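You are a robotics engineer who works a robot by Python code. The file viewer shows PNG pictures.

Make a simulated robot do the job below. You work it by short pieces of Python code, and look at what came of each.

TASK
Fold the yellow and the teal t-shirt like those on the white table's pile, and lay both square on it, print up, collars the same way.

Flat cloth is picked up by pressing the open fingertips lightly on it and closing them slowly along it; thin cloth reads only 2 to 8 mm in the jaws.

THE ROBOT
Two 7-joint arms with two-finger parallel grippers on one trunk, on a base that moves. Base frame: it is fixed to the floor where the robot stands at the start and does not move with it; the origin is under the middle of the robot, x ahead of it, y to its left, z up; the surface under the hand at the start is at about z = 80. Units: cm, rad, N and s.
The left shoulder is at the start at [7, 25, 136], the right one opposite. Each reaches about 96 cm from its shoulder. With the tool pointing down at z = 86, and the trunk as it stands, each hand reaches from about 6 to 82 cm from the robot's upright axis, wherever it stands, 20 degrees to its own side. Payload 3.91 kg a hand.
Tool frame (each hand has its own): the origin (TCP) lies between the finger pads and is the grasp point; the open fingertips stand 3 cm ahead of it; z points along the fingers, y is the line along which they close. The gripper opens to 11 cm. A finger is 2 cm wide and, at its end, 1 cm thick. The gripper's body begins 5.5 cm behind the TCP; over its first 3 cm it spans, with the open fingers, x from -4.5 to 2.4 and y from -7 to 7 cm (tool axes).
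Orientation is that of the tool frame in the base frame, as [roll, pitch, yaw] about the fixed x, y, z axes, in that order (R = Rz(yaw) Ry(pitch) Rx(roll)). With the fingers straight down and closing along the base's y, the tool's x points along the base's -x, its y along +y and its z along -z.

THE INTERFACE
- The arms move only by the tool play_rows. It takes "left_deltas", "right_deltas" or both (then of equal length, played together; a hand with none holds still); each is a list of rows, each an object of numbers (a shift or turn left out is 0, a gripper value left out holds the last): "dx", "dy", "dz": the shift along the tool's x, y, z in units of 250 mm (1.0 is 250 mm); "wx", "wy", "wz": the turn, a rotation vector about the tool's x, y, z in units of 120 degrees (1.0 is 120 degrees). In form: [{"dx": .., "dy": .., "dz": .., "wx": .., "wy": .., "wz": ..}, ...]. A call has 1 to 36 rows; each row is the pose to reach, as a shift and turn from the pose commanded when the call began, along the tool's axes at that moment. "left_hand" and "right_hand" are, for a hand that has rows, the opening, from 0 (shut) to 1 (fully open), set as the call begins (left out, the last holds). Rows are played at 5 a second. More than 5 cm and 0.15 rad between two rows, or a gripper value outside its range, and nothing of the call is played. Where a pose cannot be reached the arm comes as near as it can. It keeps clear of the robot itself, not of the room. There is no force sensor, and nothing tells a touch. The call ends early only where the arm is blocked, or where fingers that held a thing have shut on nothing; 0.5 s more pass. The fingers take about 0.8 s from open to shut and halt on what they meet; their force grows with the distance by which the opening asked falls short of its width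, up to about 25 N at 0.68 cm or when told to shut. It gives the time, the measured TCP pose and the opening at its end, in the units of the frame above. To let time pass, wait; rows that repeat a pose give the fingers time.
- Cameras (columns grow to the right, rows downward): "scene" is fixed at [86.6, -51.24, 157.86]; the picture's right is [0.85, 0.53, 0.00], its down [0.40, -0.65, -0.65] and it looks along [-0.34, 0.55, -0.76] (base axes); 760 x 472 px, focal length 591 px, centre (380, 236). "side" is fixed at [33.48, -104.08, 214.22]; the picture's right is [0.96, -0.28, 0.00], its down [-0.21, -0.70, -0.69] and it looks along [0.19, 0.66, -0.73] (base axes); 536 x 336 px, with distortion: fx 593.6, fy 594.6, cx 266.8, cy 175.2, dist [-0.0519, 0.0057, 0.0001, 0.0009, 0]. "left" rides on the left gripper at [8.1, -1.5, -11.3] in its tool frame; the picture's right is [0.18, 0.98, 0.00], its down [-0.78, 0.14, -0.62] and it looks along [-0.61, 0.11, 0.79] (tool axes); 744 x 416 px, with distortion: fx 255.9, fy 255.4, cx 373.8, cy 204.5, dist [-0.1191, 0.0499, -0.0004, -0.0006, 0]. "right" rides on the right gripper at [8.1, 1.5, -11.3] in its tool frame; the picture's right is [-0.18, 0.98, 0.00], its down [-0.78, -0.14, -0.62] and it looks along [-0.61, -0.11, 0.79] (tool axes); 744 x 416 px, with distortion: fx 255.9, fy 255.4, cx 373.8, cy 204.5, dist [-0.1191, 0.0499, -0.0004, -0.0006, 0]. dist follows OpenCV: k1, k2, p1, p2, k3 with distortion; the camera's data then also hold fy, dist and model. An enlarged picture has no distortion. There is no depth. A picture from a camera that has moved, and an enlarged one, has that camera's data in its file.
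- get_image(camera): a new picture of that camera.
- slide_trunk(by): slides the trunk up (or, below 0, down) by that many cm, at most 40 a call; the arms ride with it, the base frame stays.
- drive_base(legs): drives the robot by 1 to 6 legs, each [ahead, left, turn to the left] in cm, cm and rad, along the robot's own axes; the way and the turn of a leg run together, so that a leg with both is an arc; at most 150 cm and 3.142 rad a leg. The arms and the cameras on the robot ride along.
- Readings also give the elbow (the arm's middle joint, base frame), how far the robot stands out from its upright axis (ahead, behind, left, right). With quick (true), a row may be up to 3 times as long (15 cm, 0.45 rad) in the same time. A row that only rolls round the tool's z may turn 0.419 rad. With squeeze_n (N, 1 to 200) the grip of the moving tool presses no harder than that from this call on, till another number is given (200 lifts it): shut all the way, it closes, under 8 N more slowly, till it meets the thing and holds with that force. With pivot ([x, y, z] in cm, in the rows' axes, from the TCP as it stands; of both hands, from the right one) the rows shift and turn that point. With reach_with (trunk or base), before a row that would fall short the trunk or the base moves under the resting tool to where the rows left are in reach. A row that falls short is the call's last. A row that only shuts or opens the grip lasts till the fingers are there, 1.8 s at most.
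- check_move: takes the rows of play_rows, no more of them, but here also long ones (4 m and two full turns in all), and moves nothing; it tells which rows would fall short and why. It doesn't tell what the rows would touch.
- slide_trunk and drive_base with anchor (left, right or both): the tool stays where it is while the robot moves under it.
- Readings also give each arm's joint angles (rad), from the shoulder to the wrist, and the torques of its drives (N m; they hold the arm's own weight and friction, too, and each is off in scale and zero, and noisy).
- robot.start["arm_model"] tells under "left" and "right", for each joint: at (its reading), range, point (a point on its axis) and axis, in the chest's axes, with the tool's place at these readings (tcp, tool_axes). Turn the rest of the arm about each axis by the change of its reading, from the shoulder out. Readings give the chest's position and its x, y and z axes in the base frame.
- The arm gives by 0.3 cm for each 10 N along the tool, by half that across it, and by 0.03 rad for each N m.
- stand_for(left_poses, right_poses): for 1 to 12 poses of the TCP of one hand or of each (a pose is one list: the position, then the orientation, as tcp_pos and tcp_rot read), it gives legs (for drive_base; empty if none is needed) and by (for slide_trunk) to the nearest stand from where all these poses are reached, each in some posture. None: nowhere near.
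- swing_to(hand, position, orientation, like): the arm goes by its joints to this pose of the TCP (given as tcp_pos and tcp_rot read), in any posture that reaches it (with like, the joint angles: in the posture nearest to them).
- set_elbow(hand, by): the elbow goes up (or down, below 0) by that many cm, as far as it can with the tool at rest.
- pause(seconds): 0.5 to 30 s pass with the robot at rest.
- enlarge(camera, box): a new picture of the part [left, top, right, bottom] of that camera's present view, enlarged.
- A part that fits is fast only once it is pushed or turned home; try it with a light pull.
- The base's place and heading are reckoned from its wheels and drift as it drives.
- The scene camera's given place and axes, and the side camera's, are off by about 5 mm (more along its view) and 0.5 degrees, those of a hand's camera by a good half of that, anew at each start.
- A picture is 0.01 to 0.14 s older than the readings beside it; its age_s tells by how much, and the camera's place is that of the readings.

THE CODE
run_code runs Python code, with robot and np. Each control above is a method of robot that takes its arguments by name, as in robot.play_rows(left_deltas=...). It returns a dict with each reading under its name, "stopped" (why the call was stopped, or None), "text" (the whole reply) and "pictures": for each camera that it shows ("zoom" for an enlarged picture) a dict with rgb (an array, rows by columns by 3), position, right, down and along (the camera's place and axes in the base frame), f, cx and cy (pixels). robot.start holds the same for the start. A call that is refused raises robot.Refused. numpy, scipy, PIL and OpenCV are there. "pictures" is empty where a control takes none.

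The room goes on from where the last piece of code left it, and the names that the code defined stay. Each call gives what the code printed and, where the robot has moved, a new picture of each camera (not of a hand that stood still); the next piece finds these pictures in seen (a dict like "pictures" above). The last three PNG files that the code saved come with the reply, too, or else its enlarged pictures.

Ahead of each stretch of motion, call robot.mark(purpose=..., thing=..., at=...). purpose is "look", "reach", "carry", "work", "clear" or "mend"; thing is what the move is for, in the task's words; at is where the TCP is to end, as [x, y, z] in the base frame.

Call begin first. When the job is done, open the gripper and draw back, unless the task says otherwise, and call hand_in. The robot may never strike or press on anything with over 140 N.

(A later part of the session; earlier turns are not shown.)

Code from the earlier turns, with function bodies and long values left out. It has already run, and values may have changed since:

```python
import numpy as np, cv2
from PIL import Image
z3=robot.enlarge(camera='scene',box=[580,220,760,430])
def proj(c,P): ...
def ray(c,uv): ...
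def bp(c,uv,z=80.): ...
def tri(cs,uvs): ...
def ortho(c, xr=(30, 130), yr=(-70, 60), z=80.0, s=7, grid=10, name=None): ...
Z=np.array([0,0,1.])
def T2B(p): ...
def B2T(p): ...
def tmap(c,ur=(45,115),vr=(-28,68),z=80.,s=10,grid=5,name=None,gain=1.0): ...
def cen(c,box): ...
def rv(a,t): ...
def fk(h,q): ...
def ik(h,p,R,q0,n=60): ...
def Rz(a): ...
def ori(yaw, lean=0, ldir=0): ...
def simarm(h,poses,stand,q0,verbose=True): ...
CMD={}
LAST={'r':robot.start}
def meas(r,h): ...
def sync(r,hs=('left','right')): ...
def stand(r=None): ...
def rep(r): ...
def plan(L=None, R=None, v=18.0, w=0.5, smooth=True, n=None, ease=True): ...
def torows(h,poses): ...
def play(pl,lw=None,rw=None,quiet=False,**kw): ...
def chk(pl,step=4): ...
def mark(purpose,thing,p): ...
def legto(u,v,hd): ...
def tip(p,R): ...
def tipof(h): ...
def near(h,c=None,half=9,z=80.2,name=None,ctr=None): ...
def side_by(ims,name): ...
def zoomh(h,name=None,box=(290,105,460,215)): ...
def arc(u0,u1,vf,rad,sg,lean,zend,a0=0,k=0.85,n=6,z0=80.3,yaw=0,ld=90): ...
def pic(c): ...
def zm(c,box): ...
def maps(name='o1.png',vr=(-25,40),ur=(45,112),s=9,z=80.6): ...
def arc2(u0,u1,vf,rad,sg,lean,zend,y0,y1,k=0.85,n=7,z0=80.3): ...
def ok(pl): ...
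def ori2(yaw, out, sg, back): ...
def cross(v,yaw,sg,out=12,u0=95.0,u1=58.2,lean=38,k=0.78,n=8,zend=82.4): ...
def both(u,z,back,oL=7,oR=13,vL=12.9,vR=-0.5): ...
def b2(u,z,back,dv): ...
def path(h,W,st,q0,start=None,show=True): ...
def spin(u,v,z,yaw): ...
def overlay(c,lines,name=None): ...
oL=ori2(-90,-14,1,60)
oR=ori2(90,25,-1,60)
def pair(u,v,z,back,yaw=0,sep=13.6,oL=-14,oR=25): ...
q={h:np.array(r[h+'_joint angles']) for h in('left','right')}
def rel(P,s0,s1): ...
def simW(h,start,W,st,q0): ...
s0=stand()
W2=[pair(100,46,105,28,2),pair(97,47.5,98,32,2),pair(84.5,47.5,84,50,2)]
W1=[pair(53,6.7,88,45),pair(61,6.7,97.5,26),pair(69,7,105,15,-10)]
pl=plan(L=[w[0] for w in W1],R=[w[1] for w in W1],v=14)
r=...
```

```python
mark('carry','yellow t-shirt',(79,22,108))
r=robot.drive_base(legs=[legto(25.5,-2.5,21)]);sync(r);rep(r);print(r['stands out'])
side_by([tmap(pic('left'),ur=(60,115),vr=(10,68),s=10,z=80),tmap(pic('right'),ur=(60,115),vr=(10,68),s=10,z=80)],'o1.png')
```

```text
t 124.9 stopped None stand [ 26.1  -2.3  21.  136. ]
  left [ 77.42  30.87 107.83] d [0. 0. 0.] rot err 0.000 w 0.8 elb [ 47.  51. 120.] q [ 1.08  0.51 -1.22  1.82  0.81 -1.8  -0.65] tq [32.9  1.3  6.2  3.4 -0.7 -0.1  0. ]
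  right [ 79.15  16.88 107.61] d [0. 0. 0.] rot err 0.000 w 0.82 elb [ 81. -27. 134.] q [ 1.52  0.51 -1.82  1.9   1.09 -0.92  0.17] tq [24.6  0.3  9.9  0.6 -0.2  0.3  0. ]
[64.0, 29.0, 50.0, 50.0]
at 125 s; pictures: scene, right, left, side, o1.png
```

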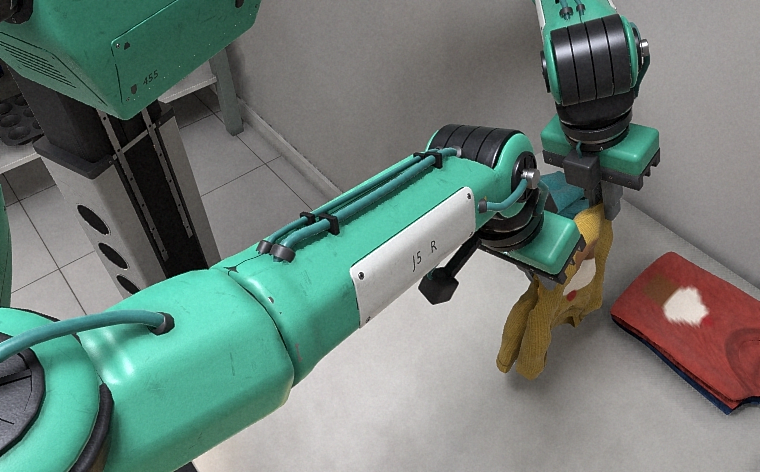

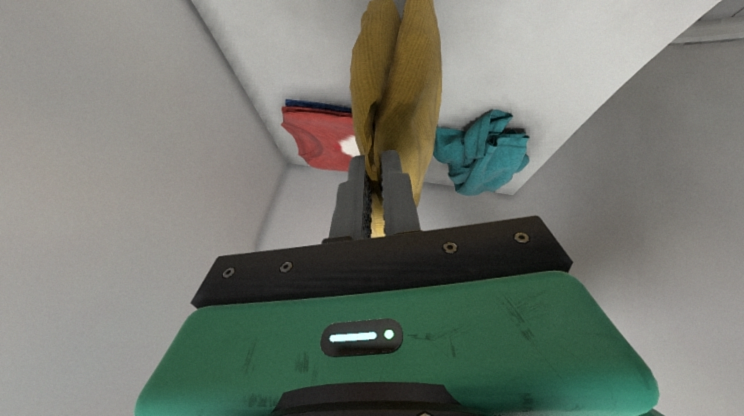

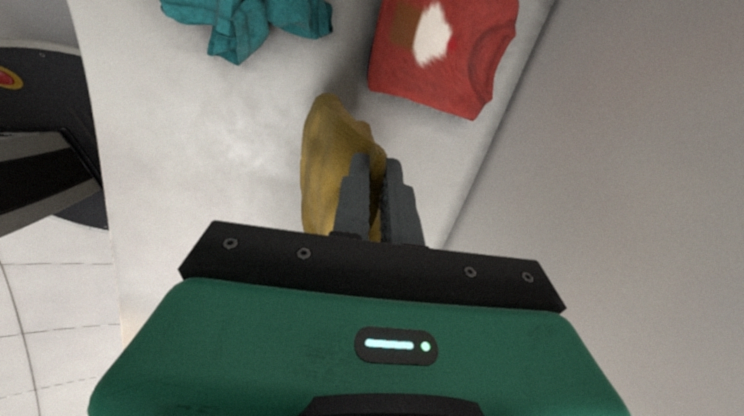

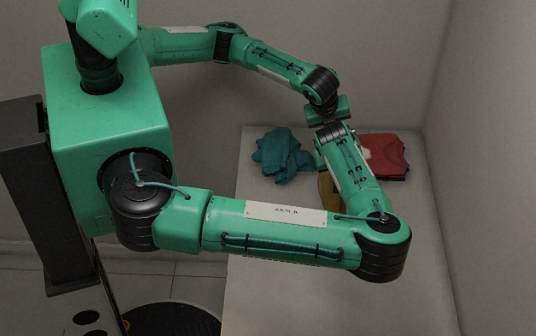

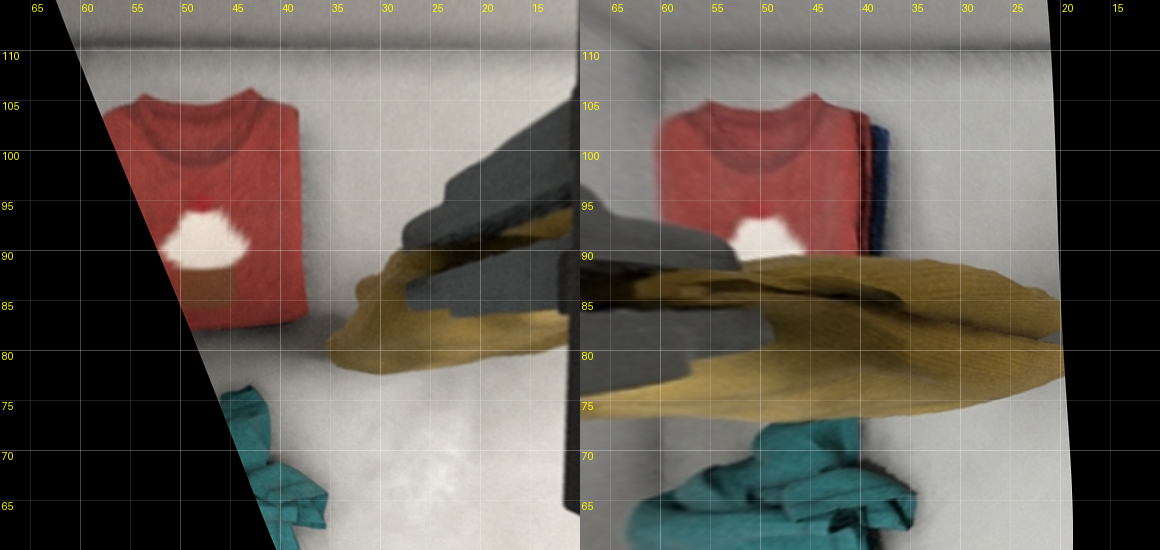

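```python
S8=seen
side_by([tmap(S8['left'],ur=(76,110),vr=(32,62),s=16,z=82.2,grid=2),tmap(S8['right'],ur=(76,110),vr=(32,62),s=16,z=82.2,grid=2)],'o1.png')
def P_(u,z,back,v=47.3):return pair(u,v,z,back,1.5,oL=-18,oR=28)
Wa=[pair(92,35,106,22,5,oL=-16,oR=27),P_(101.5,104.5,28,46.0),P_(103,102.6,30)]
Wb=[P_(101.8,100.6,31),P_(97.5,97.6,34),P_(91.5,92.3,39),P_(87,87,43),P_(84.9,84.0,46)]
pl=plan(L=[w[0] for w in Wa+Wb],R=[w[1] for w in Wa+Wb],v=14);chk(pl)
```

```text
left 24 rows; max err 0.000 max elbow v 53 min elbow z 112 end q [ 0.72  0.66 -1.18  1.27  0.16 -0.68 -0.67] elb [ 36.  53. 112.]
right 24 rows; max err 0.000 max elbow v 1 min elbow z 118 end q [ 1.11 -0.23 -2.1   0.82  0.29 -0.72  0.62] elb [ 69.  -1. 118.]
every row is in reach
at 127 s; pictures: scene, side, o1.png
```

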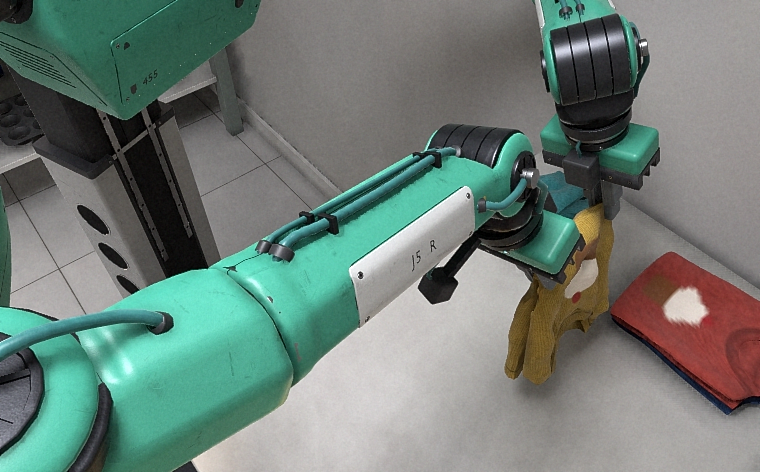

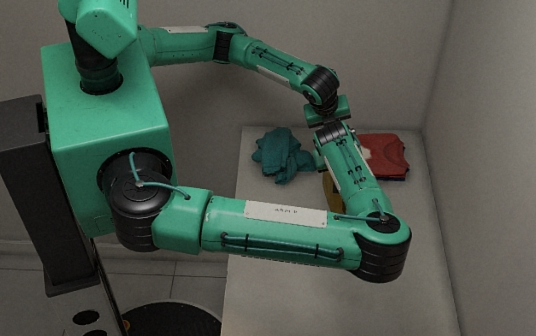

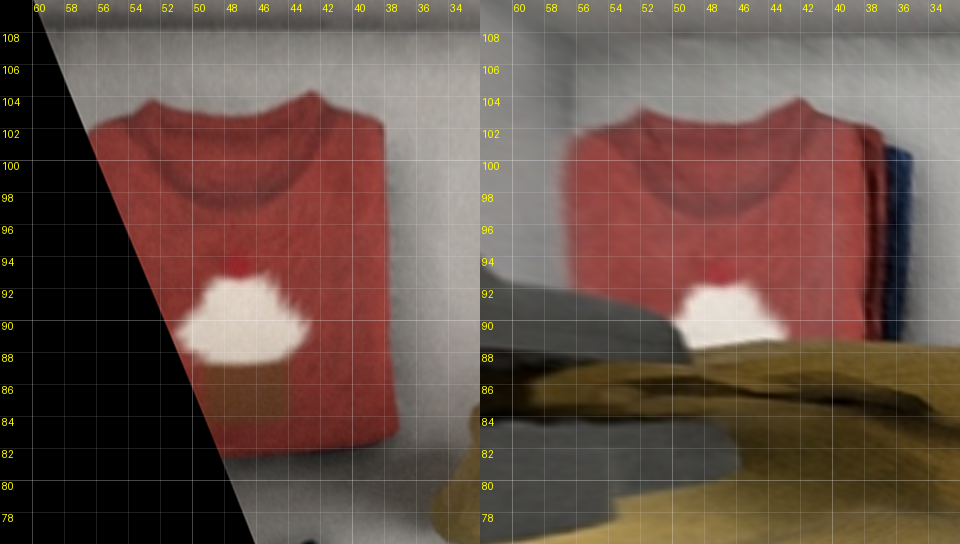

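```python
def P_(u,z,back,v=47.3):return pair(u,v,z,back,3,oL=-18,oR=28)
Wa=[pair(92,35,106,22,5,oL=-16,oR=27),P_(101,104.8,28,45.5),P_(103,103,30,47.4)]
pl=plan(L=[w[0] for w in Wa],R=[w[1] for w in Wa],v=14)
if ok(pl):
    mark('carry','yellow t-shirt',Wa[-1][0][0]);r=play(pl)
    side_by([Image.fromarray(zm('scene',(560,150,760,440))['rgb']).crop((180,0,580,472)),Image.fromarray(np.clip(zm('side',(320,60,450,200))['rgb']*1.5,0,255).astype(np.uint8))],'o1.png')
else:chk(pl)
```

```text
t 131.0 stopped None stand [ 26.2  -2.1  21.  136. ]
  left [101.18  53.22 105.47] d [-0.09  0.03 -0.  ] rot err 0.002 w 0.82 elb [ 55.  45. 124.] q [ 1.25  0.27 -1.16  0.69  0.73 -1.04 -1.32] tq [46.9  0.7  3.6  4.  -0.5  0.5 -0.1]
  right [102.4   39.52 105.17] d [ 0.29  0.38 -0.12] rot err 0.003 w 0.82 elb [ 71.   2. 128.] q [ 1.35 -0.27 -1.62  0.3   1.42 -0.67 -0.77] tq [31.4 -2.4  3.   0.3  0.   0.7 -0. ]
at 131 s; pictures: scene, right, left, side, o1.png
```

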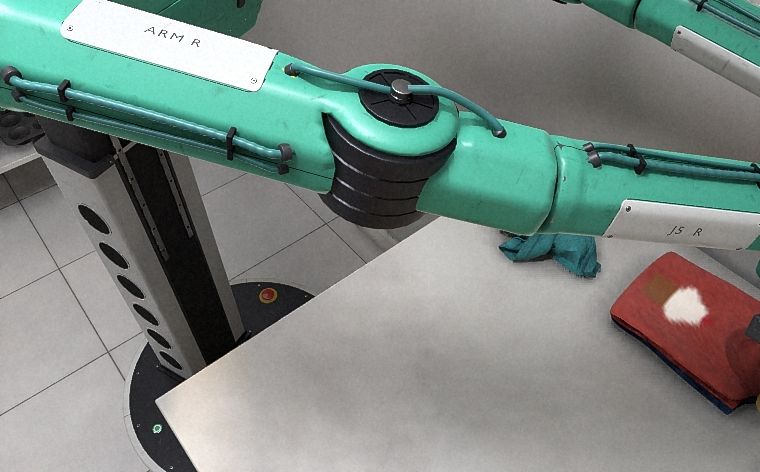

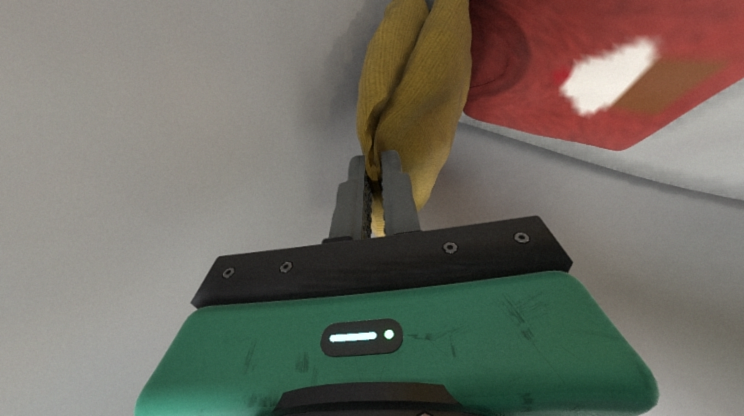

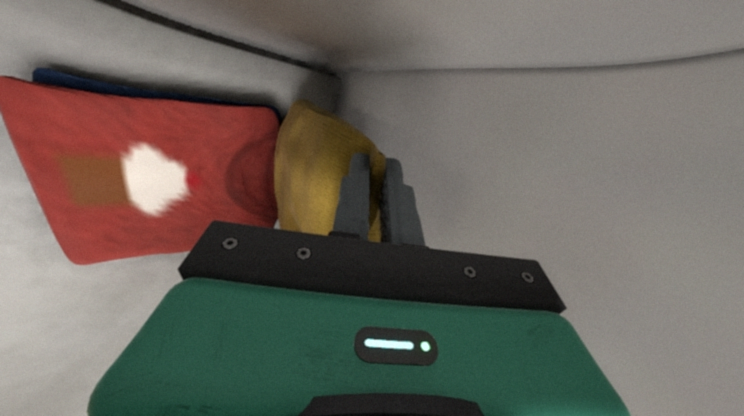

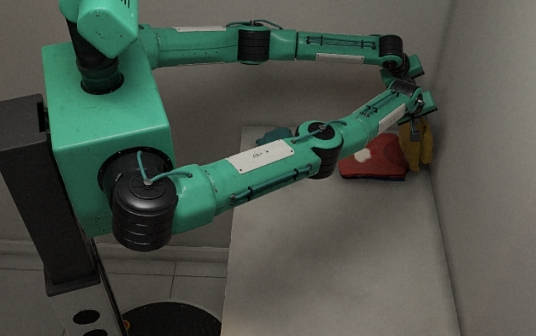

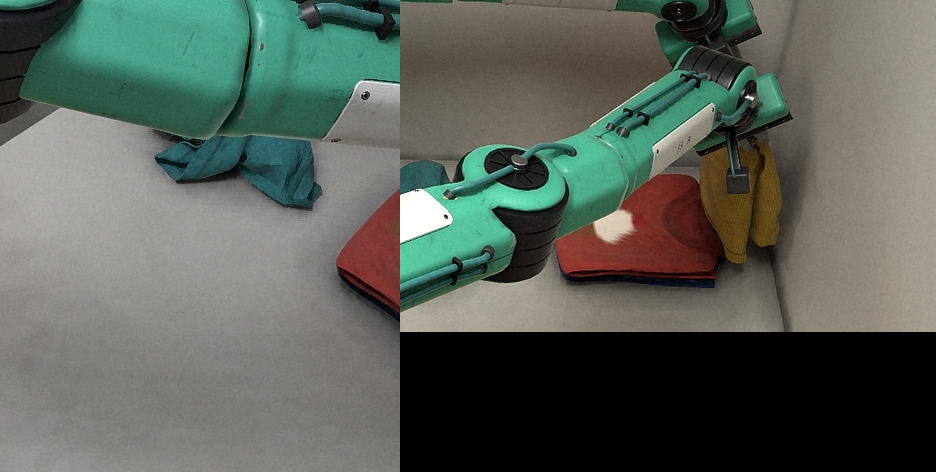

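```python
zs=zm('side',(320,60,450,200))
def at_v(c,uv,v):
    d=B2T(ray(c,[uv])[0]);o=B2T(c['position']);return o+d*(v-o[1])/d[1]
for uv in([335,262],[368,246]):print([np.round(at_v(zs,uv,v),1).tolist() for v in(38,39,40)])
print([np.round(at_v(seen['left'],[300,102],v),1).tolist() for v in(55.5,56.5)])
Image.fromarray(np.clip(zm('side',(385,110,445,185))['rgb']*1.7,0,255).astype(np.uint8)).save('o1.png')
zoomh('left','o2.png',box=(230,50,420,240))
```

```text
[[104.8, 38.0, 84.7], [105.1, 39.0, 83.7], [105.4, 40.0, 82.6]]
[[108.4, 38.0, 87.8], [108.7, 39.0, 86.8], [109.1, 40.0, 85.8]]
[[63.1, 55.5, 211.1], [83.2, 56.5, 147.5]]
at 132 s; pictures: o1.png, o2.png
```

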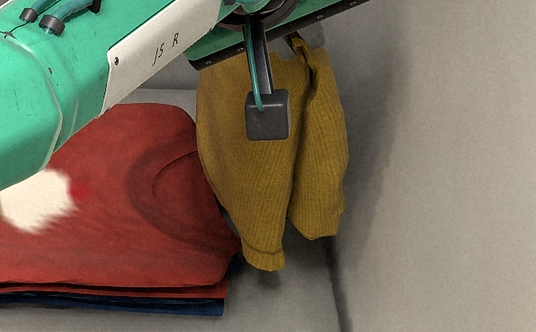

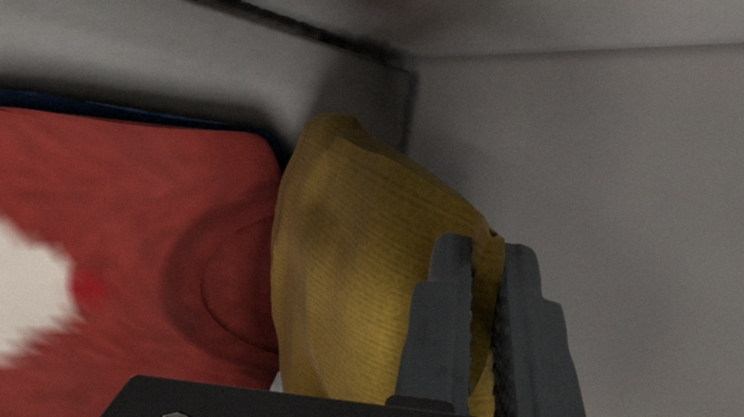

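```python
Wb=[P_(101.7,101.0,31,47.4),P_(97.8,97.8,34,47.2),P_(91.8,92.5,39,46.9),P_(87.2,87.2,43,46.6),P_(84.9,84.1,46,46.5)]
pl=plan(L=[w[0] for w in Wb],R=[w[1] for w in Wb],v=10)
if ok(pl):
    mark('carry','yellow t-shirt',Wb[-1][0][0]);r=play(pl)
    Image.fromarray(np.clip(zm('side',(315,110,440,195))['rgb']*1.6,0,255).astype(np.uint8)).save('o1.png')
    side_by([zoomh('left',box=(280,60,560,260)),zoomh('right',box=(200,40,480,240))],'o2.png')
else:chk(pl)
```

```text
t 135.1 stopped None stand [ 25.7  -2.4  21.  136. ]
  left [82.34 52.17 86.59] d [-0.2  -0.08  0.51] rot err 0.014 w 0.89 elb [ 35.  53. 112.] q [ 0.7   0.66 -1.16  1.33  0.11 -0.74 -0.62] tq [20.8  5.6  2.2  3.6  0.3 -0.6 -0.1]
  right [83.43 38.37 86.72] d [0.   0.17 0.78] rot err 0.021 w 0.86 elb [ 70.  -3. 118.] q [ 1.11 -0.18 -2.03  0.89  0.21 -0.74  0.58] tq [12.8 -2.8  1.4  1.6  1.7  0.6  0.1]
at 135 s; pictures: scene, right, left, side, o1.png, o2.png
```

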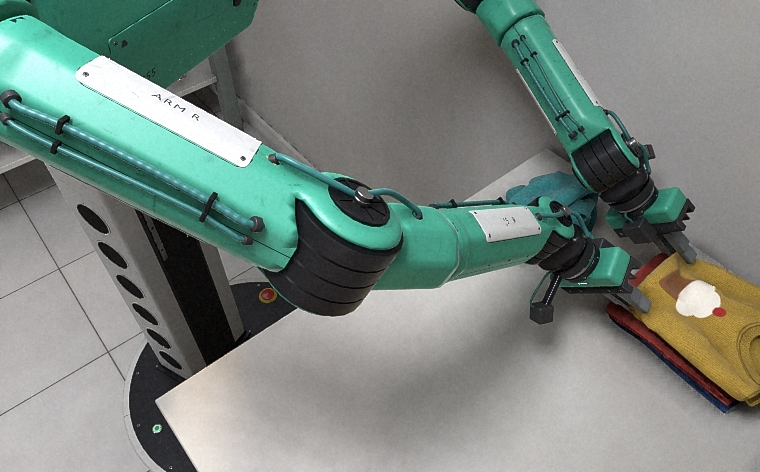

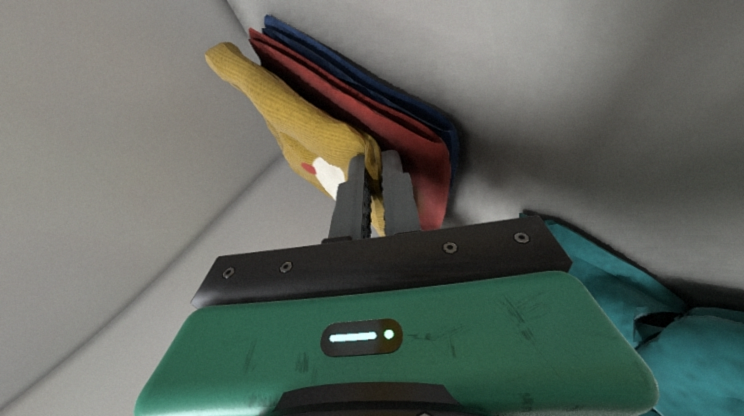

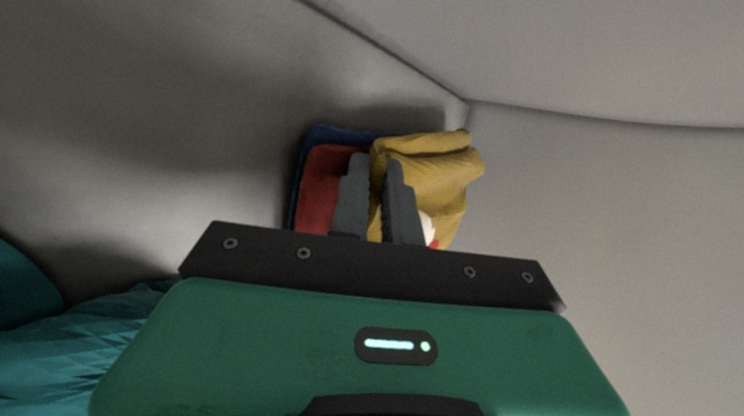

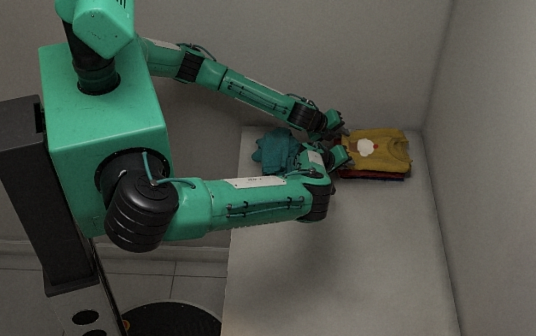

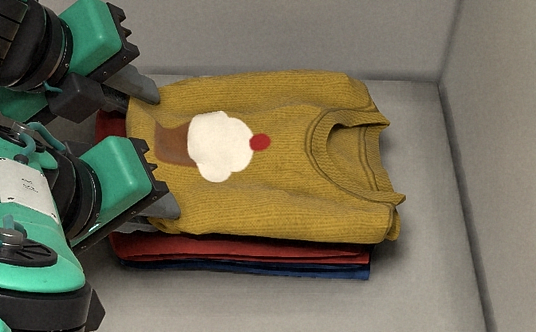

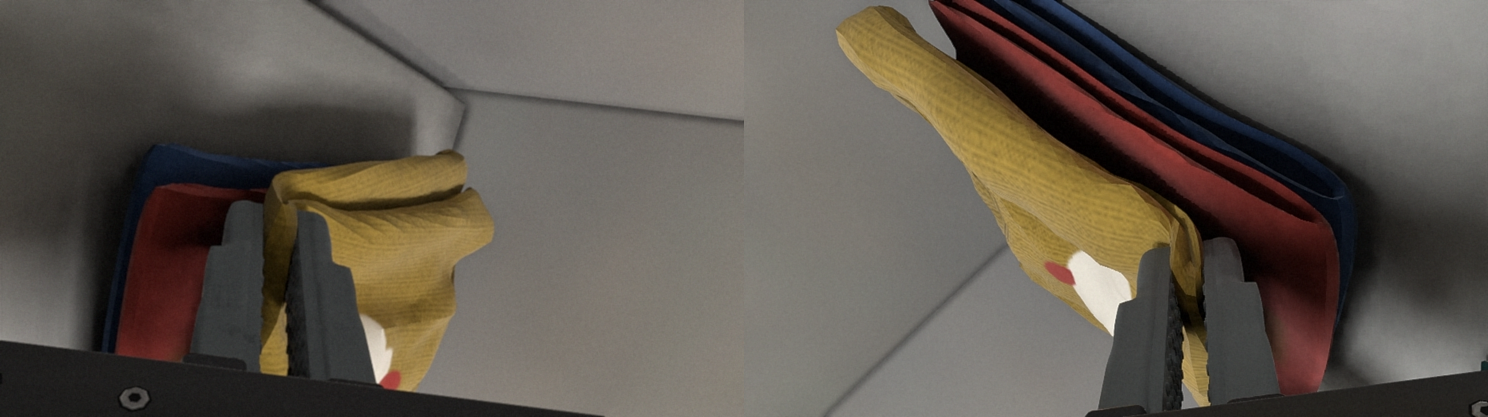

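```python
S9=seen
zs=zm('side',(315,110,440,195));zc=zm('scene',(590,225,760,430))
Image.fromarray(zc['rgb']).save('o1.png')
def cherry(c):
    im=c['rgb'].astype(float);r_,g,b=im[...,0],im[...,1],im[...,2]
    yel=((r_>1.1*g)&(g>1.6*b)&(g>0.6*r_)).astype(np.uint8)
    m=((r_>2.2*g)&(r_>40)).astype(np.uint8)
    n,lab,st,ce=cv2.connectedComponentsWithStats(m)
    return [(int(s[4]),np.round(c_,1).tolist()) for s,c_ in zip(st[1:],ce[1:]) if 30<s[4]<2500]
print(cherry(zs),cherry(zc))
side_by([tmap(zs,ur=(76,110),vr=(32,62),s=16,z=84,grid=2,gain=1.5),tmap(zc,ur=(76,110),vr=(32,62),s=16,z=84,grid=2)],'o2.png')
```

```text
[(90, [114.2, 130.6]), (74, [99.7, 134.6]), (259, [259.6, 141.8]), (2172, [222.3, 248.7]), (49, [238.3, 258.0]), (282, [330.4, 259.9])] [(1741, [501.1, 102.8]), (475, [666.3, 200.5])]
at 135 s; pictures: o1.png, o2.png
```

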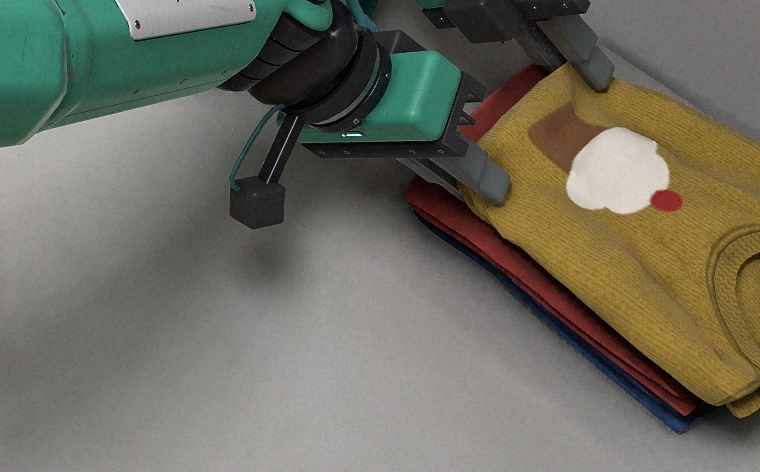

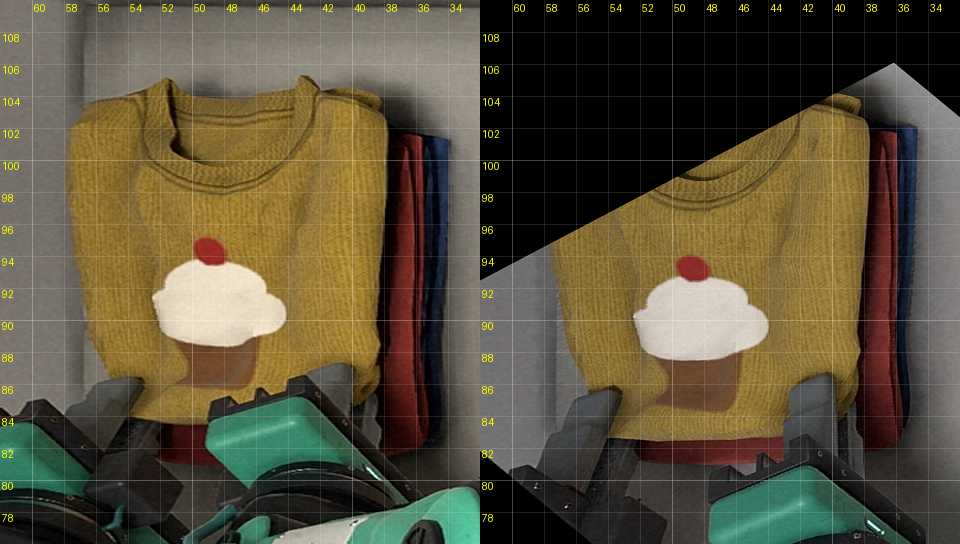

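```python
zr=zm('right',(190,0,470,200));zl=zm('left',(280,100,520,260))
Image.fromarray(zr['rgb']).save('o1.png');Image.fromarray(zl['rgb']).save('o2.png')
P,e=tri([zs,zc,S9['right']],[[259.6,141.8],[666.3,200.5],[308.5,168.5]]);print('cherry',np.round(B2T(P),1),np.round(e,1))
P,e=tri([zs,S9['right']],[[368,257],[249,28]]);print('red corner',np.round(B2T(P),1),np.round(e,1))
P,e=tri([zs,S9['right']],[[398,238],[228,43]]);print('yellow hem corner',np.round(B2T(P),1),np.round(e,1))
P,e=tri([zs,S9['left']],[[348,73],[483,163]]);print('yellow left shoulder',np.round(B2T(P),1),np.round(e,1))
```

```text
cherry [93.5 46.2 86.6] [2.6 1.6 1.4]
red corner [102.1  38.   82. ] [2.1 2.2]
yellow hem corner [104.3  38.8  83.7] [0.5 0.5]
yellow left shoulder [101.6  54.4  86.6] [1.4 1. ]
at 135 s; pictures: o1.png, o2.png
```

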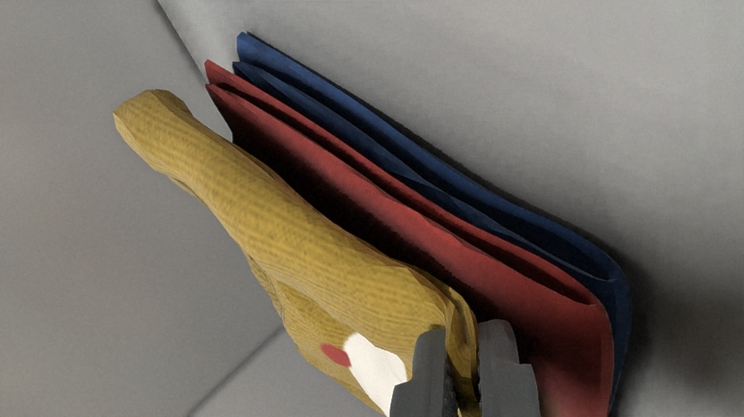

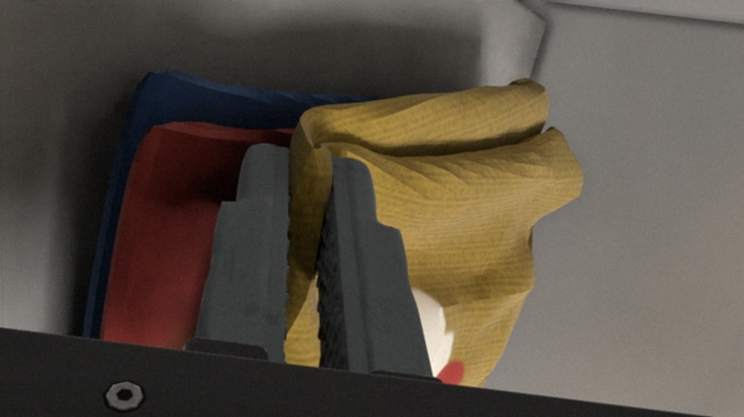

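```python
W=[P_(84.0,85.1,47,46.7)]
mark('carry','yellow t-shirt',W[-1][0][0]);r=play(plan(L=[w[0] for w in W],R=[w[1] for w in W],n=3))
W=[P_(83.6,85.5,47,46.7),P_(79.6,85.8,45,46.7),P_(77.5,89,38,45.5),pair(77,42,96,25,3,sep=16,oL=-12,oR=26)]
pl=plan(L=[w[0] for w in W],R=[w[1] for w in W],v=10);pl={h:[CMD[h]]+x for h,x in pl.items()};chk(pl)
```

```text
t 137.1 stopped None stand [ 26.   -2.2  21.  136. ]
  left [81.59 52.45 87.09] d [-0.02 -0.01  0.04] rot err 0.005 w 0.82 elb [ 34.  53. 112.] q [ 0.69  0.7  -1.15  1.38  0.11 -0.74 -0.62] tq [29.3  7.9  4.5  4.6 -0.5  0.  -0.1]
  right [82.48 38.52 87.02] d [-0.02  0.11  0.11] rot err 0.002 w 0.84 elb [ 70.  -3. 118.] q [ 1.12 -0.18 -2.03  0.94  0.21 -0.78  0.59] tq [20.6 -5.5  5.2  1.   0.2  0.3 -0. ]
left 12 rows; max err 0.000 max elbow v 58 min elbow z 112 end q [ 0.9   0.85 -1.18  1.71  0.72 -1.22 -0.96] elb [ 33.  58. 119.]
right 12 rows; max err 0.000 max elbow v -3 min elbow z 118 end q [ 1.34  0.07 -1.88  1.49  0.74 -0.95  0.43] elb [ 78. -10. 126.]
every row is in reach
at 137 s; pictures: scene, right, left, side
```

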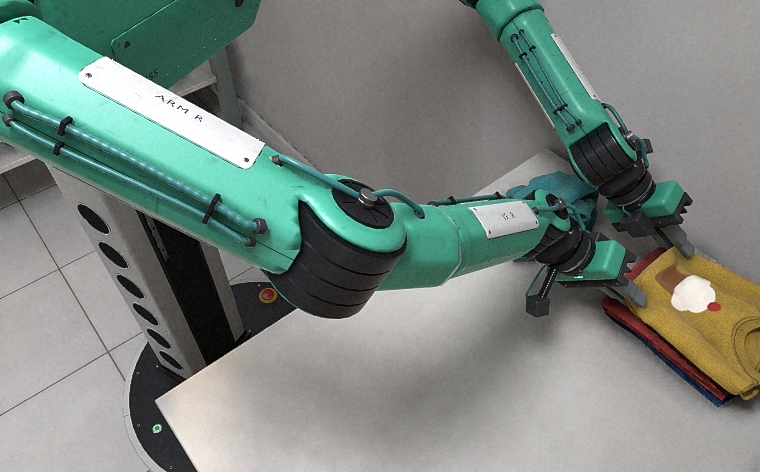

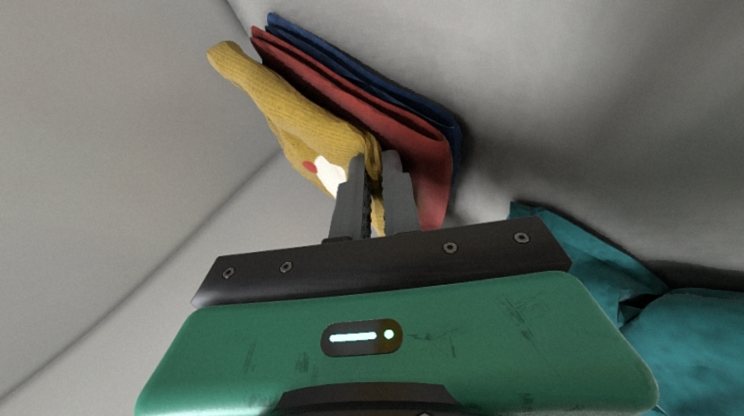

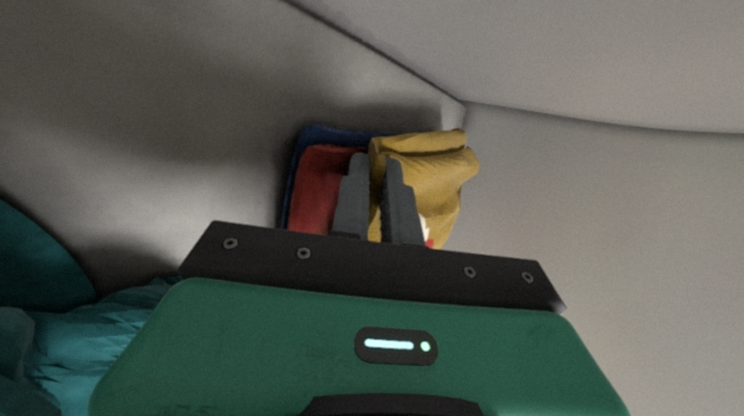

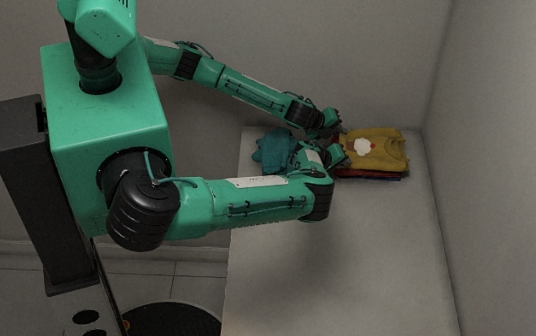

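```python
S10=seen
zs=zm('side',(315,110,440,195));zc=zm('scene',(590,225,760,430))
print(cherry(zs),cherry(zc))
zc0=z3['pictures']['zoom']
side_by([tmap(zc0,ur=(76,110),vr=(32,62),s=16,z=82,grid=2),tmap(zc,ur=(76,110),vr=(32,62),s=16,z=82,grid=2),tmap(zs,ur=(76,110),vr=(32,62),s=16,z=85,grid=2,gain=1.5)],'o2.png')
o=simarm('left',pl['left'],stand(),np.array(LAST['r']['left_joint angles']),False);print([np.round(a[2][3],0).tolist() for a in o])
print(LAST['r']['stands out'])
```

```text
[(236, [99.4, 124.8]), (267, [247.7, 139.3]), (2410, [211.0, 245.1]), (768, [262.7, 256.8])] [(1682, [493.5, 89.4]), (467, [654.2, 188.2])]
[[35.0, 53.0, 112.0], [34.0, 54.0, 112.0], [34.0, 54.0, 112.0], [32.0, 55.0, 113.0], [31.0, 56.0, 113.0], [31.0, 57.0, 115.0], [31.0, 57.0, 116.0], [32.0, 58.0, 117.0], [32.0, 58.0, 118.0], [33.0, 58.0, 119.0], [33.0, 58.0, 119.0], [33.0, 58.0, 119.0]]
[75.0, 29.0, 58.0, 32.0]
at 137 s; pictures: o2.png
```

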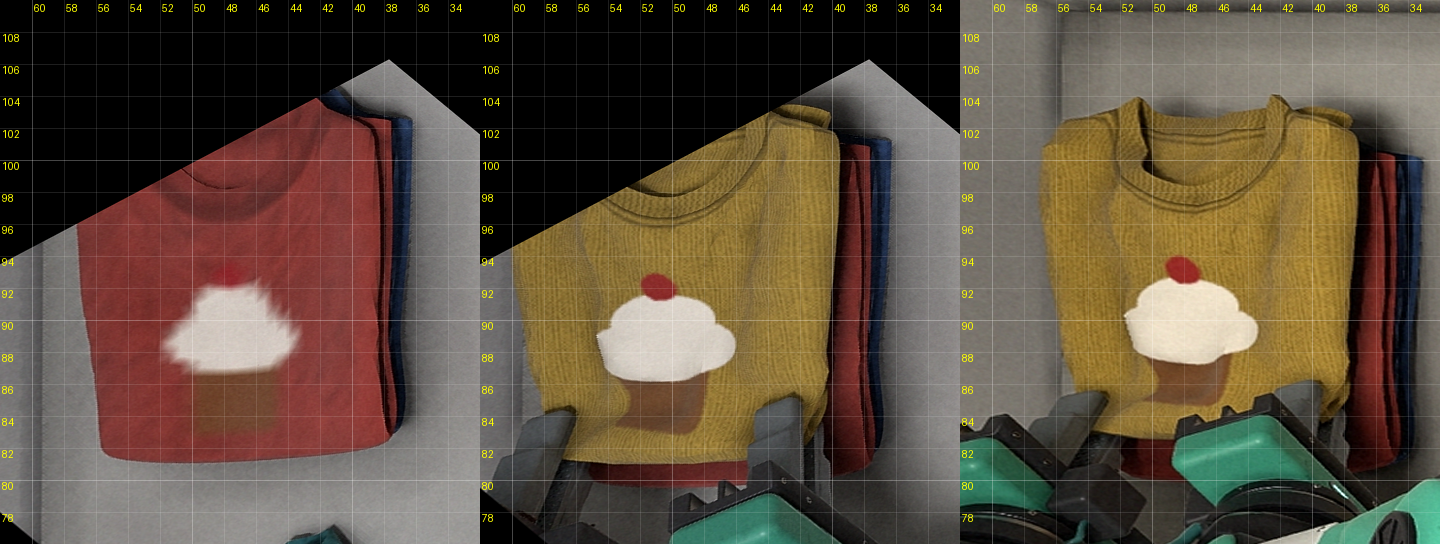

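```python
W=[P_(83.7,85.6,47,46.7)]
mark('clear','yellow t-shirt',(77,50,87.5))
pl=plan(L=[w[0] for w in W],R=[w[1] for w in W],n=1);pl={h:x*2 for h,x in pl.items()}
r=play(pl,lw=2.1,rw=2.1,quiet=True)
r=robot.drive_base(legs=[[-5.0,-0.5,0.0]]);sync(r);rep(r)
Image.fromarray(np.clip(zm('side',(315,110,440,195))['rgb']*1.6,0,255).astype(np.uint8)).save('o1.png')
```

```text
t 139.7 stopped None stand [ 21.5  -4.4  20.9 136. ]
  left [76.75 50.3  87.46] d [0. 0. 0.] rot err 0.000 w 2.13 elb [ 29.  52. 112.] q [ 0.69  0.71 -1.15  1.4   0.12 -0.75 -0.62] tq [30.7  6.4  4.5  5.  -0.6  0.4  0.1]
  right [77.64 36.28 87.45] d [0. 0. 0.] rot err 0.000 w 2.09 elb [ 66.  -5. 118.] q [ 1.13 -0.17 -2.02  0.96  0.21 -0.8   0.58] tq [23.2 -4.   5.8  0.2 -0.1 -0.1 -0.1]
at 140 s; pictures: scene, right, left, side, o1.png
```

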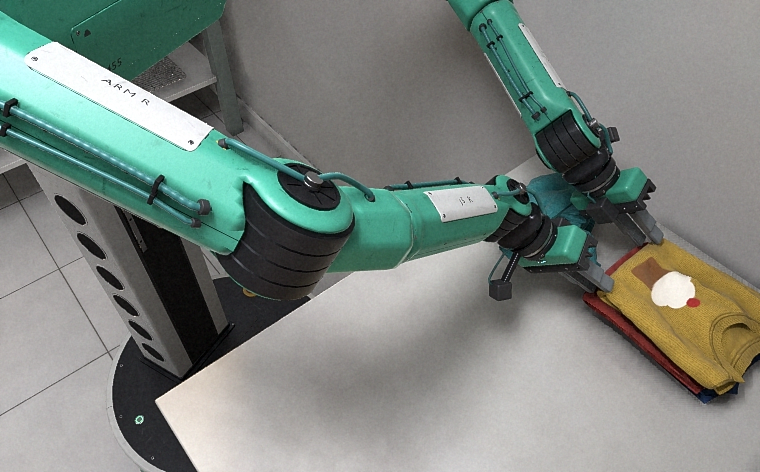

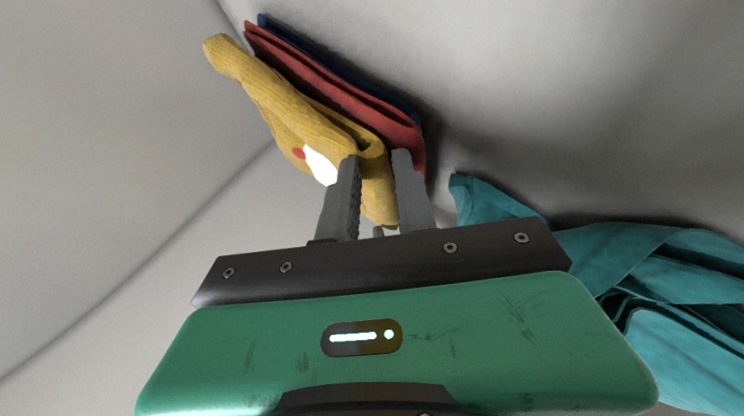

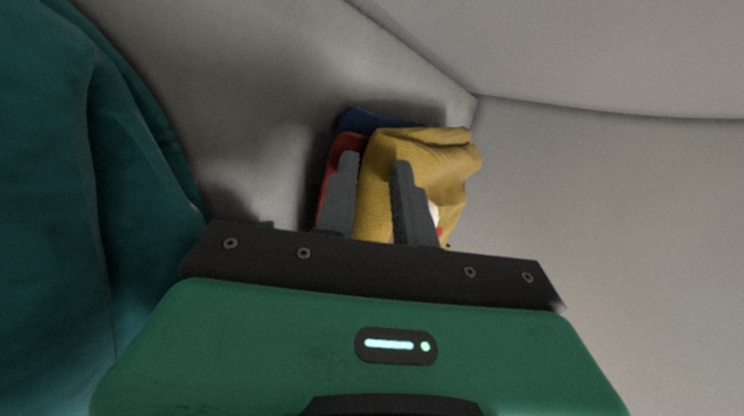

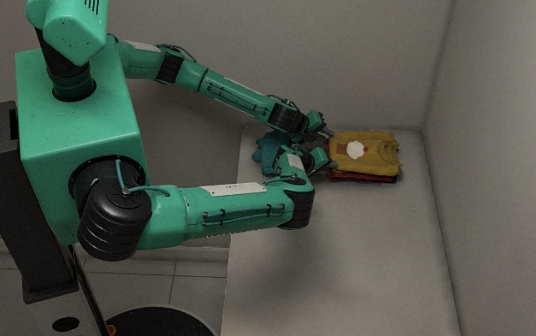

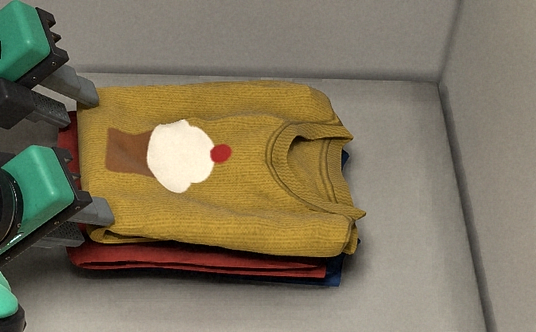

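```python
S11=seen
zs=zm('side',(315,110,440,195));zc=zm('scene',(570,215,760,430))
side_by([tmap(zc0,ur=(72,110),vr=(30,62),s=15,z=81.5,grid=2),tmap(zc,ur=(72,110),vr=(30,62),s=15,z=81.5,grid=2),tmap(zs,ur=(72,110),vr=(30,62),s=15,z=85,grid=2,gain=1.5)],'o1.png')
side_by([zoomh('left',box=(280,80,520,240)),zoomh('right',box=(260,60,500,240))],'o2.png')
Image.fromarray(zc['rgb']).save('o3.png')
```

```text
at 140 s; pictures: o1.png, o2.png, o3.png
```

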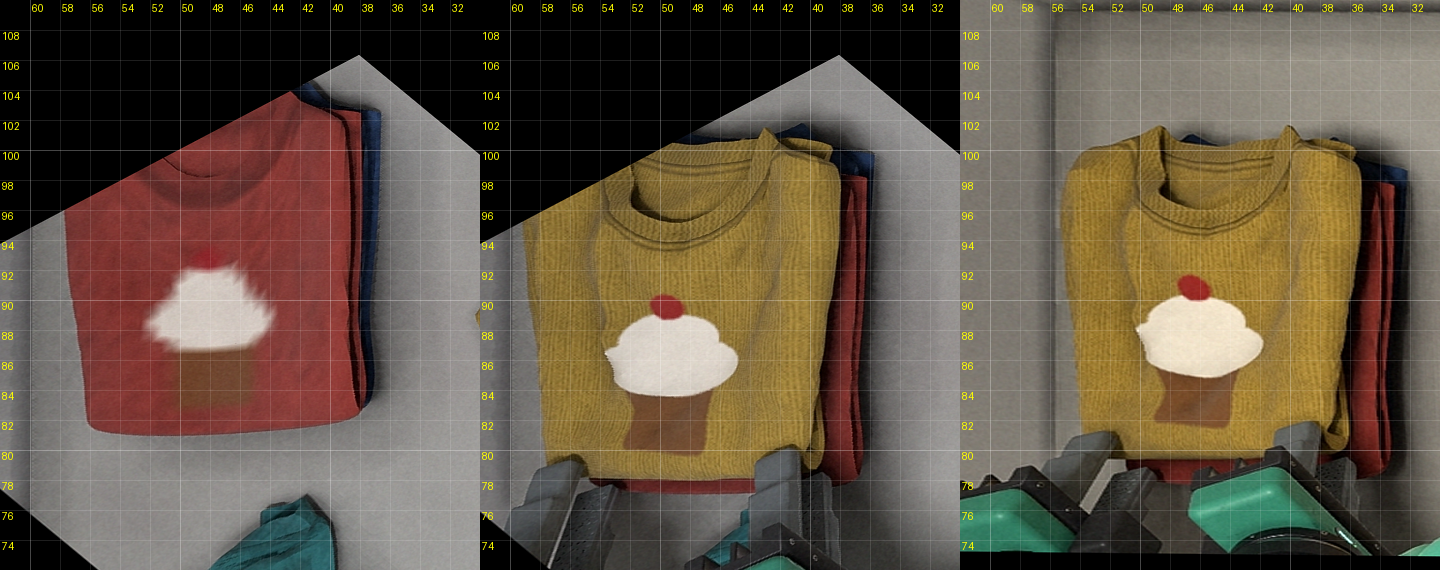

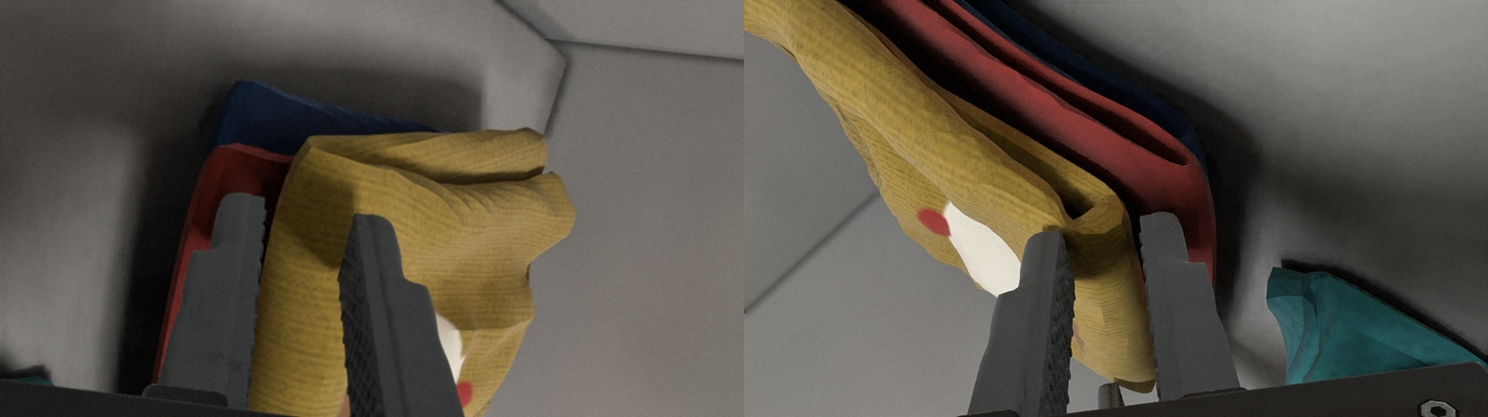

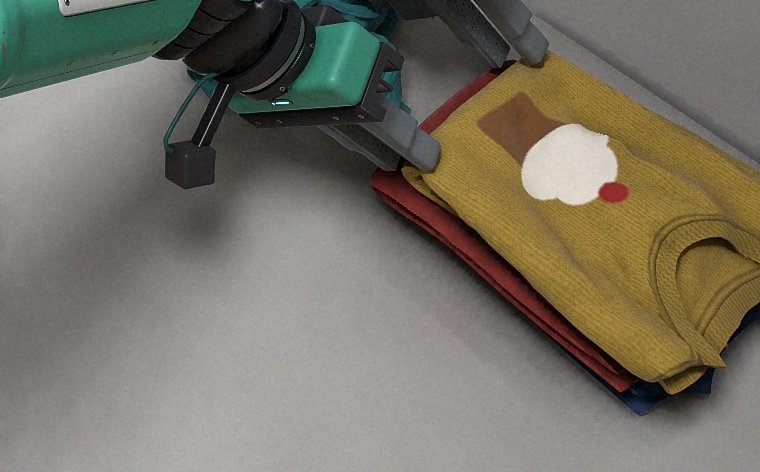

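```python
tL,tR=tipof('left'),tipof('right');RL,RR=CMD['left'][1],CMD['right'][1];print(tL,tR)
mark('clear','yellow t-shirt',CMD['left'][0]+[-1.5,0,2.5])
pl=plan(L=[tip(tL+[-0.5,0,1.0],RL),tip(tL+[-1.8,-0.3,2.6],RL)],R=[tip(tR+[-0.5,0,1.0],RR),tip(tR+[-1.8,-0.3,2.6],RR)],n=4,ease=False)
chk(pl)
r=play(pl,lw=4.2,rw=4.2)
Lw=[tip((76.5,48.5,92),rv(Z,np.radians(25))@ori2(-90,-14,1,30)),tip((75.5,45.5,92),ori(-15,14,-160)),tip((75.2,45.3,87),ori(1,10,-175))]
Rw=[tip((73,31,94),ori2(85,22,-1,32)),tip((66,20,97),ori2(70,15,-1,18)),tip((62,16,98),ori2(60,12,-1,10))]
pl=plan(L=Lw,R=Rw,v=16,w=0.6);chk(pl)
```

```text
[78.79265489 51.32616413 85.51124275] [79.50651181 37.78693186 85.65370104]
left 4 rows; max err 0.000 max elbow v 53 min elbow z 112 end q [ 0.69  0.76 -1.15  1.5   0.14 -0.81 -0.62] elb [ 28.  53. 113.]
right 4 rows; max err 0.000 max elbow v -5 min elbow z 119 end q [ 1.16 -0.14 -2.01  1.08  0.23 -0.88  0.58] elb [ 67.  -6. 120.]
every row is in reach
t 141.7 stopped None stand [ 21.5  -4.3  20.9 136. ]
  left [74.96 50.05 90.08] d [0.01 0.04 0.02] rot err 0.002 w 4.22 elb [ 28.  53. 113.] q [ 0.68  0.77 -1.14  1.52  0.14 -0.81 -0.62] tq [28.5  7.4  4.3  5.  -0.7  0.3  0. ]
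  right [75.89 35.93 90.13] d [ 0.05 -0.05  0.08] rot err 0.004 w 4.2 elb [ 68.  -6. 120.] q [ 1.17 -0.14 -2.    1.1   0.23 -0.9   0.57] tq [25.1 -4.7  7.6  1.  -0.5 -0.1 -0. ]
left 16 rows; max err 0.000 max elbow v 53 min elbow z 109 end q [ 0.67  0.49 -0.72  1.29  0.73 -1.43  0.1 ] elb [ 34.  47. 109.]
right 16 rows; max err 0.000 max elbow v -6 min elbow z 120 end q [ 1.19  0.31 -1.66  1.97  0.91 -1.42  1.01] elb [ 74. -22. 122.]
every row is in reach
at 142 s; pictures: scene, right, left, side
```

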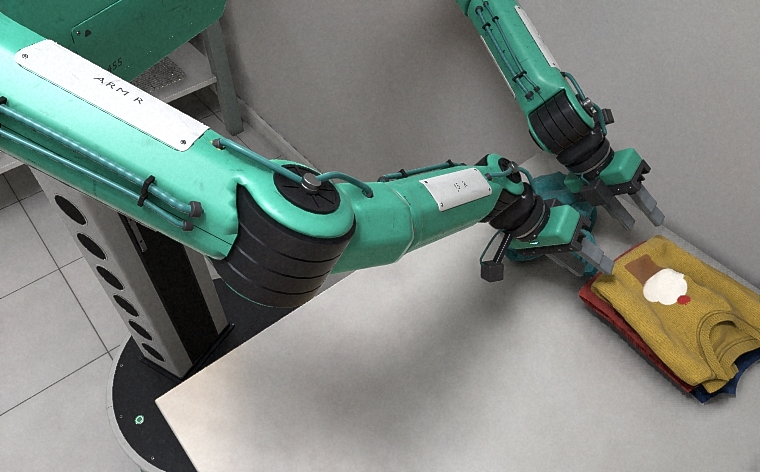

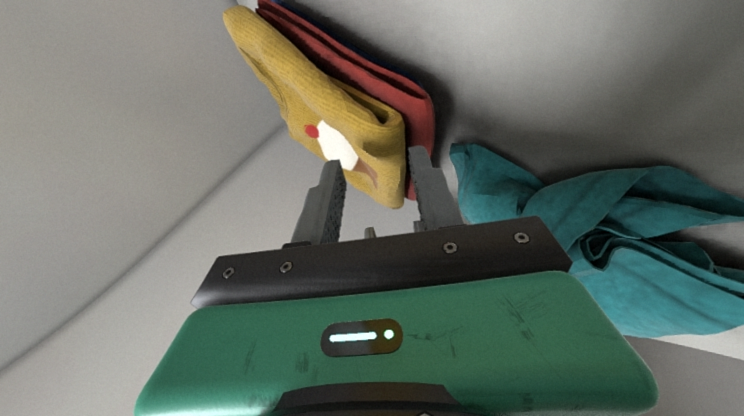

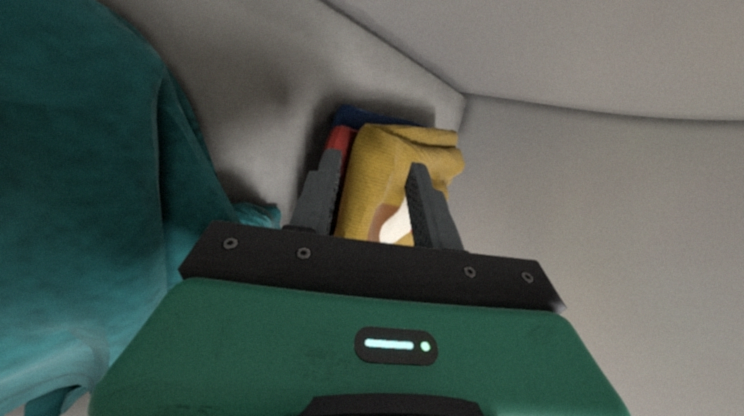

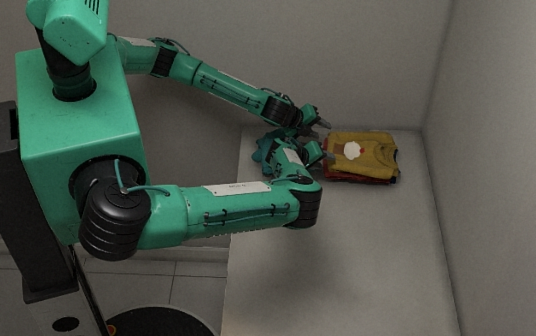

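```python
Lw=[tip((76,48.5,92),rv(Z,np.radians(25))@ori2(-90,-14,1,30)),tip((74.5,45.5,92),ori(-15,14,-160)),tip((74,45.2,87.5),ori(1,10,-175))]
pl=plan(L=Lw,R=Rw,v=16,w=0.6)
if ok(pl):
    mark('mend','the pile',Lw[-1][0]);r=play(pl,lw=11,rw=4.2)
    zc=zm('scene',(570,215,760,430))
    side_by([tmap(zc0,ur=(68,110),vr=(30,62),s=14,z=81.5,grid=2),tmap(zc,ur=(68,110),vr=(30,62),s=14,z=81.5,grid=2),tmap(pic('left'),ur=(68,110),vr=(30,62),s=14,z=82,grid=2)],'o1.png')
else:chk(pl)
```

```text
t 145.9 stopped None stand [ 21.6  -4.4  20.9 136. ]
  left [73.45 45.26 90.52] d [-0.03  0.1   0.07] rot err 0.004 w 10.94 elb [ 33.  47. 109.] q [ 0.65  0.54 -0.72  1.37  0.75 -1.44  0.12] tq [31.4  6.1  3.5  6.2 -0.2  0.1  0. ]
  right [ 61.57  15.26 100.96] d [ 0.08 -0.11  0.07] rot err 0.005 w 4.2 elb [ 74. -22. 122.] q [ 1.21  0.31 -1.67  1.98  0.92 -1.42  1.02] tq [22.1 -1.6  8.8  3.1 -0.2  0.1 -0. ]
at 146 s; pictures: scene, right, left, side, o1.png
```

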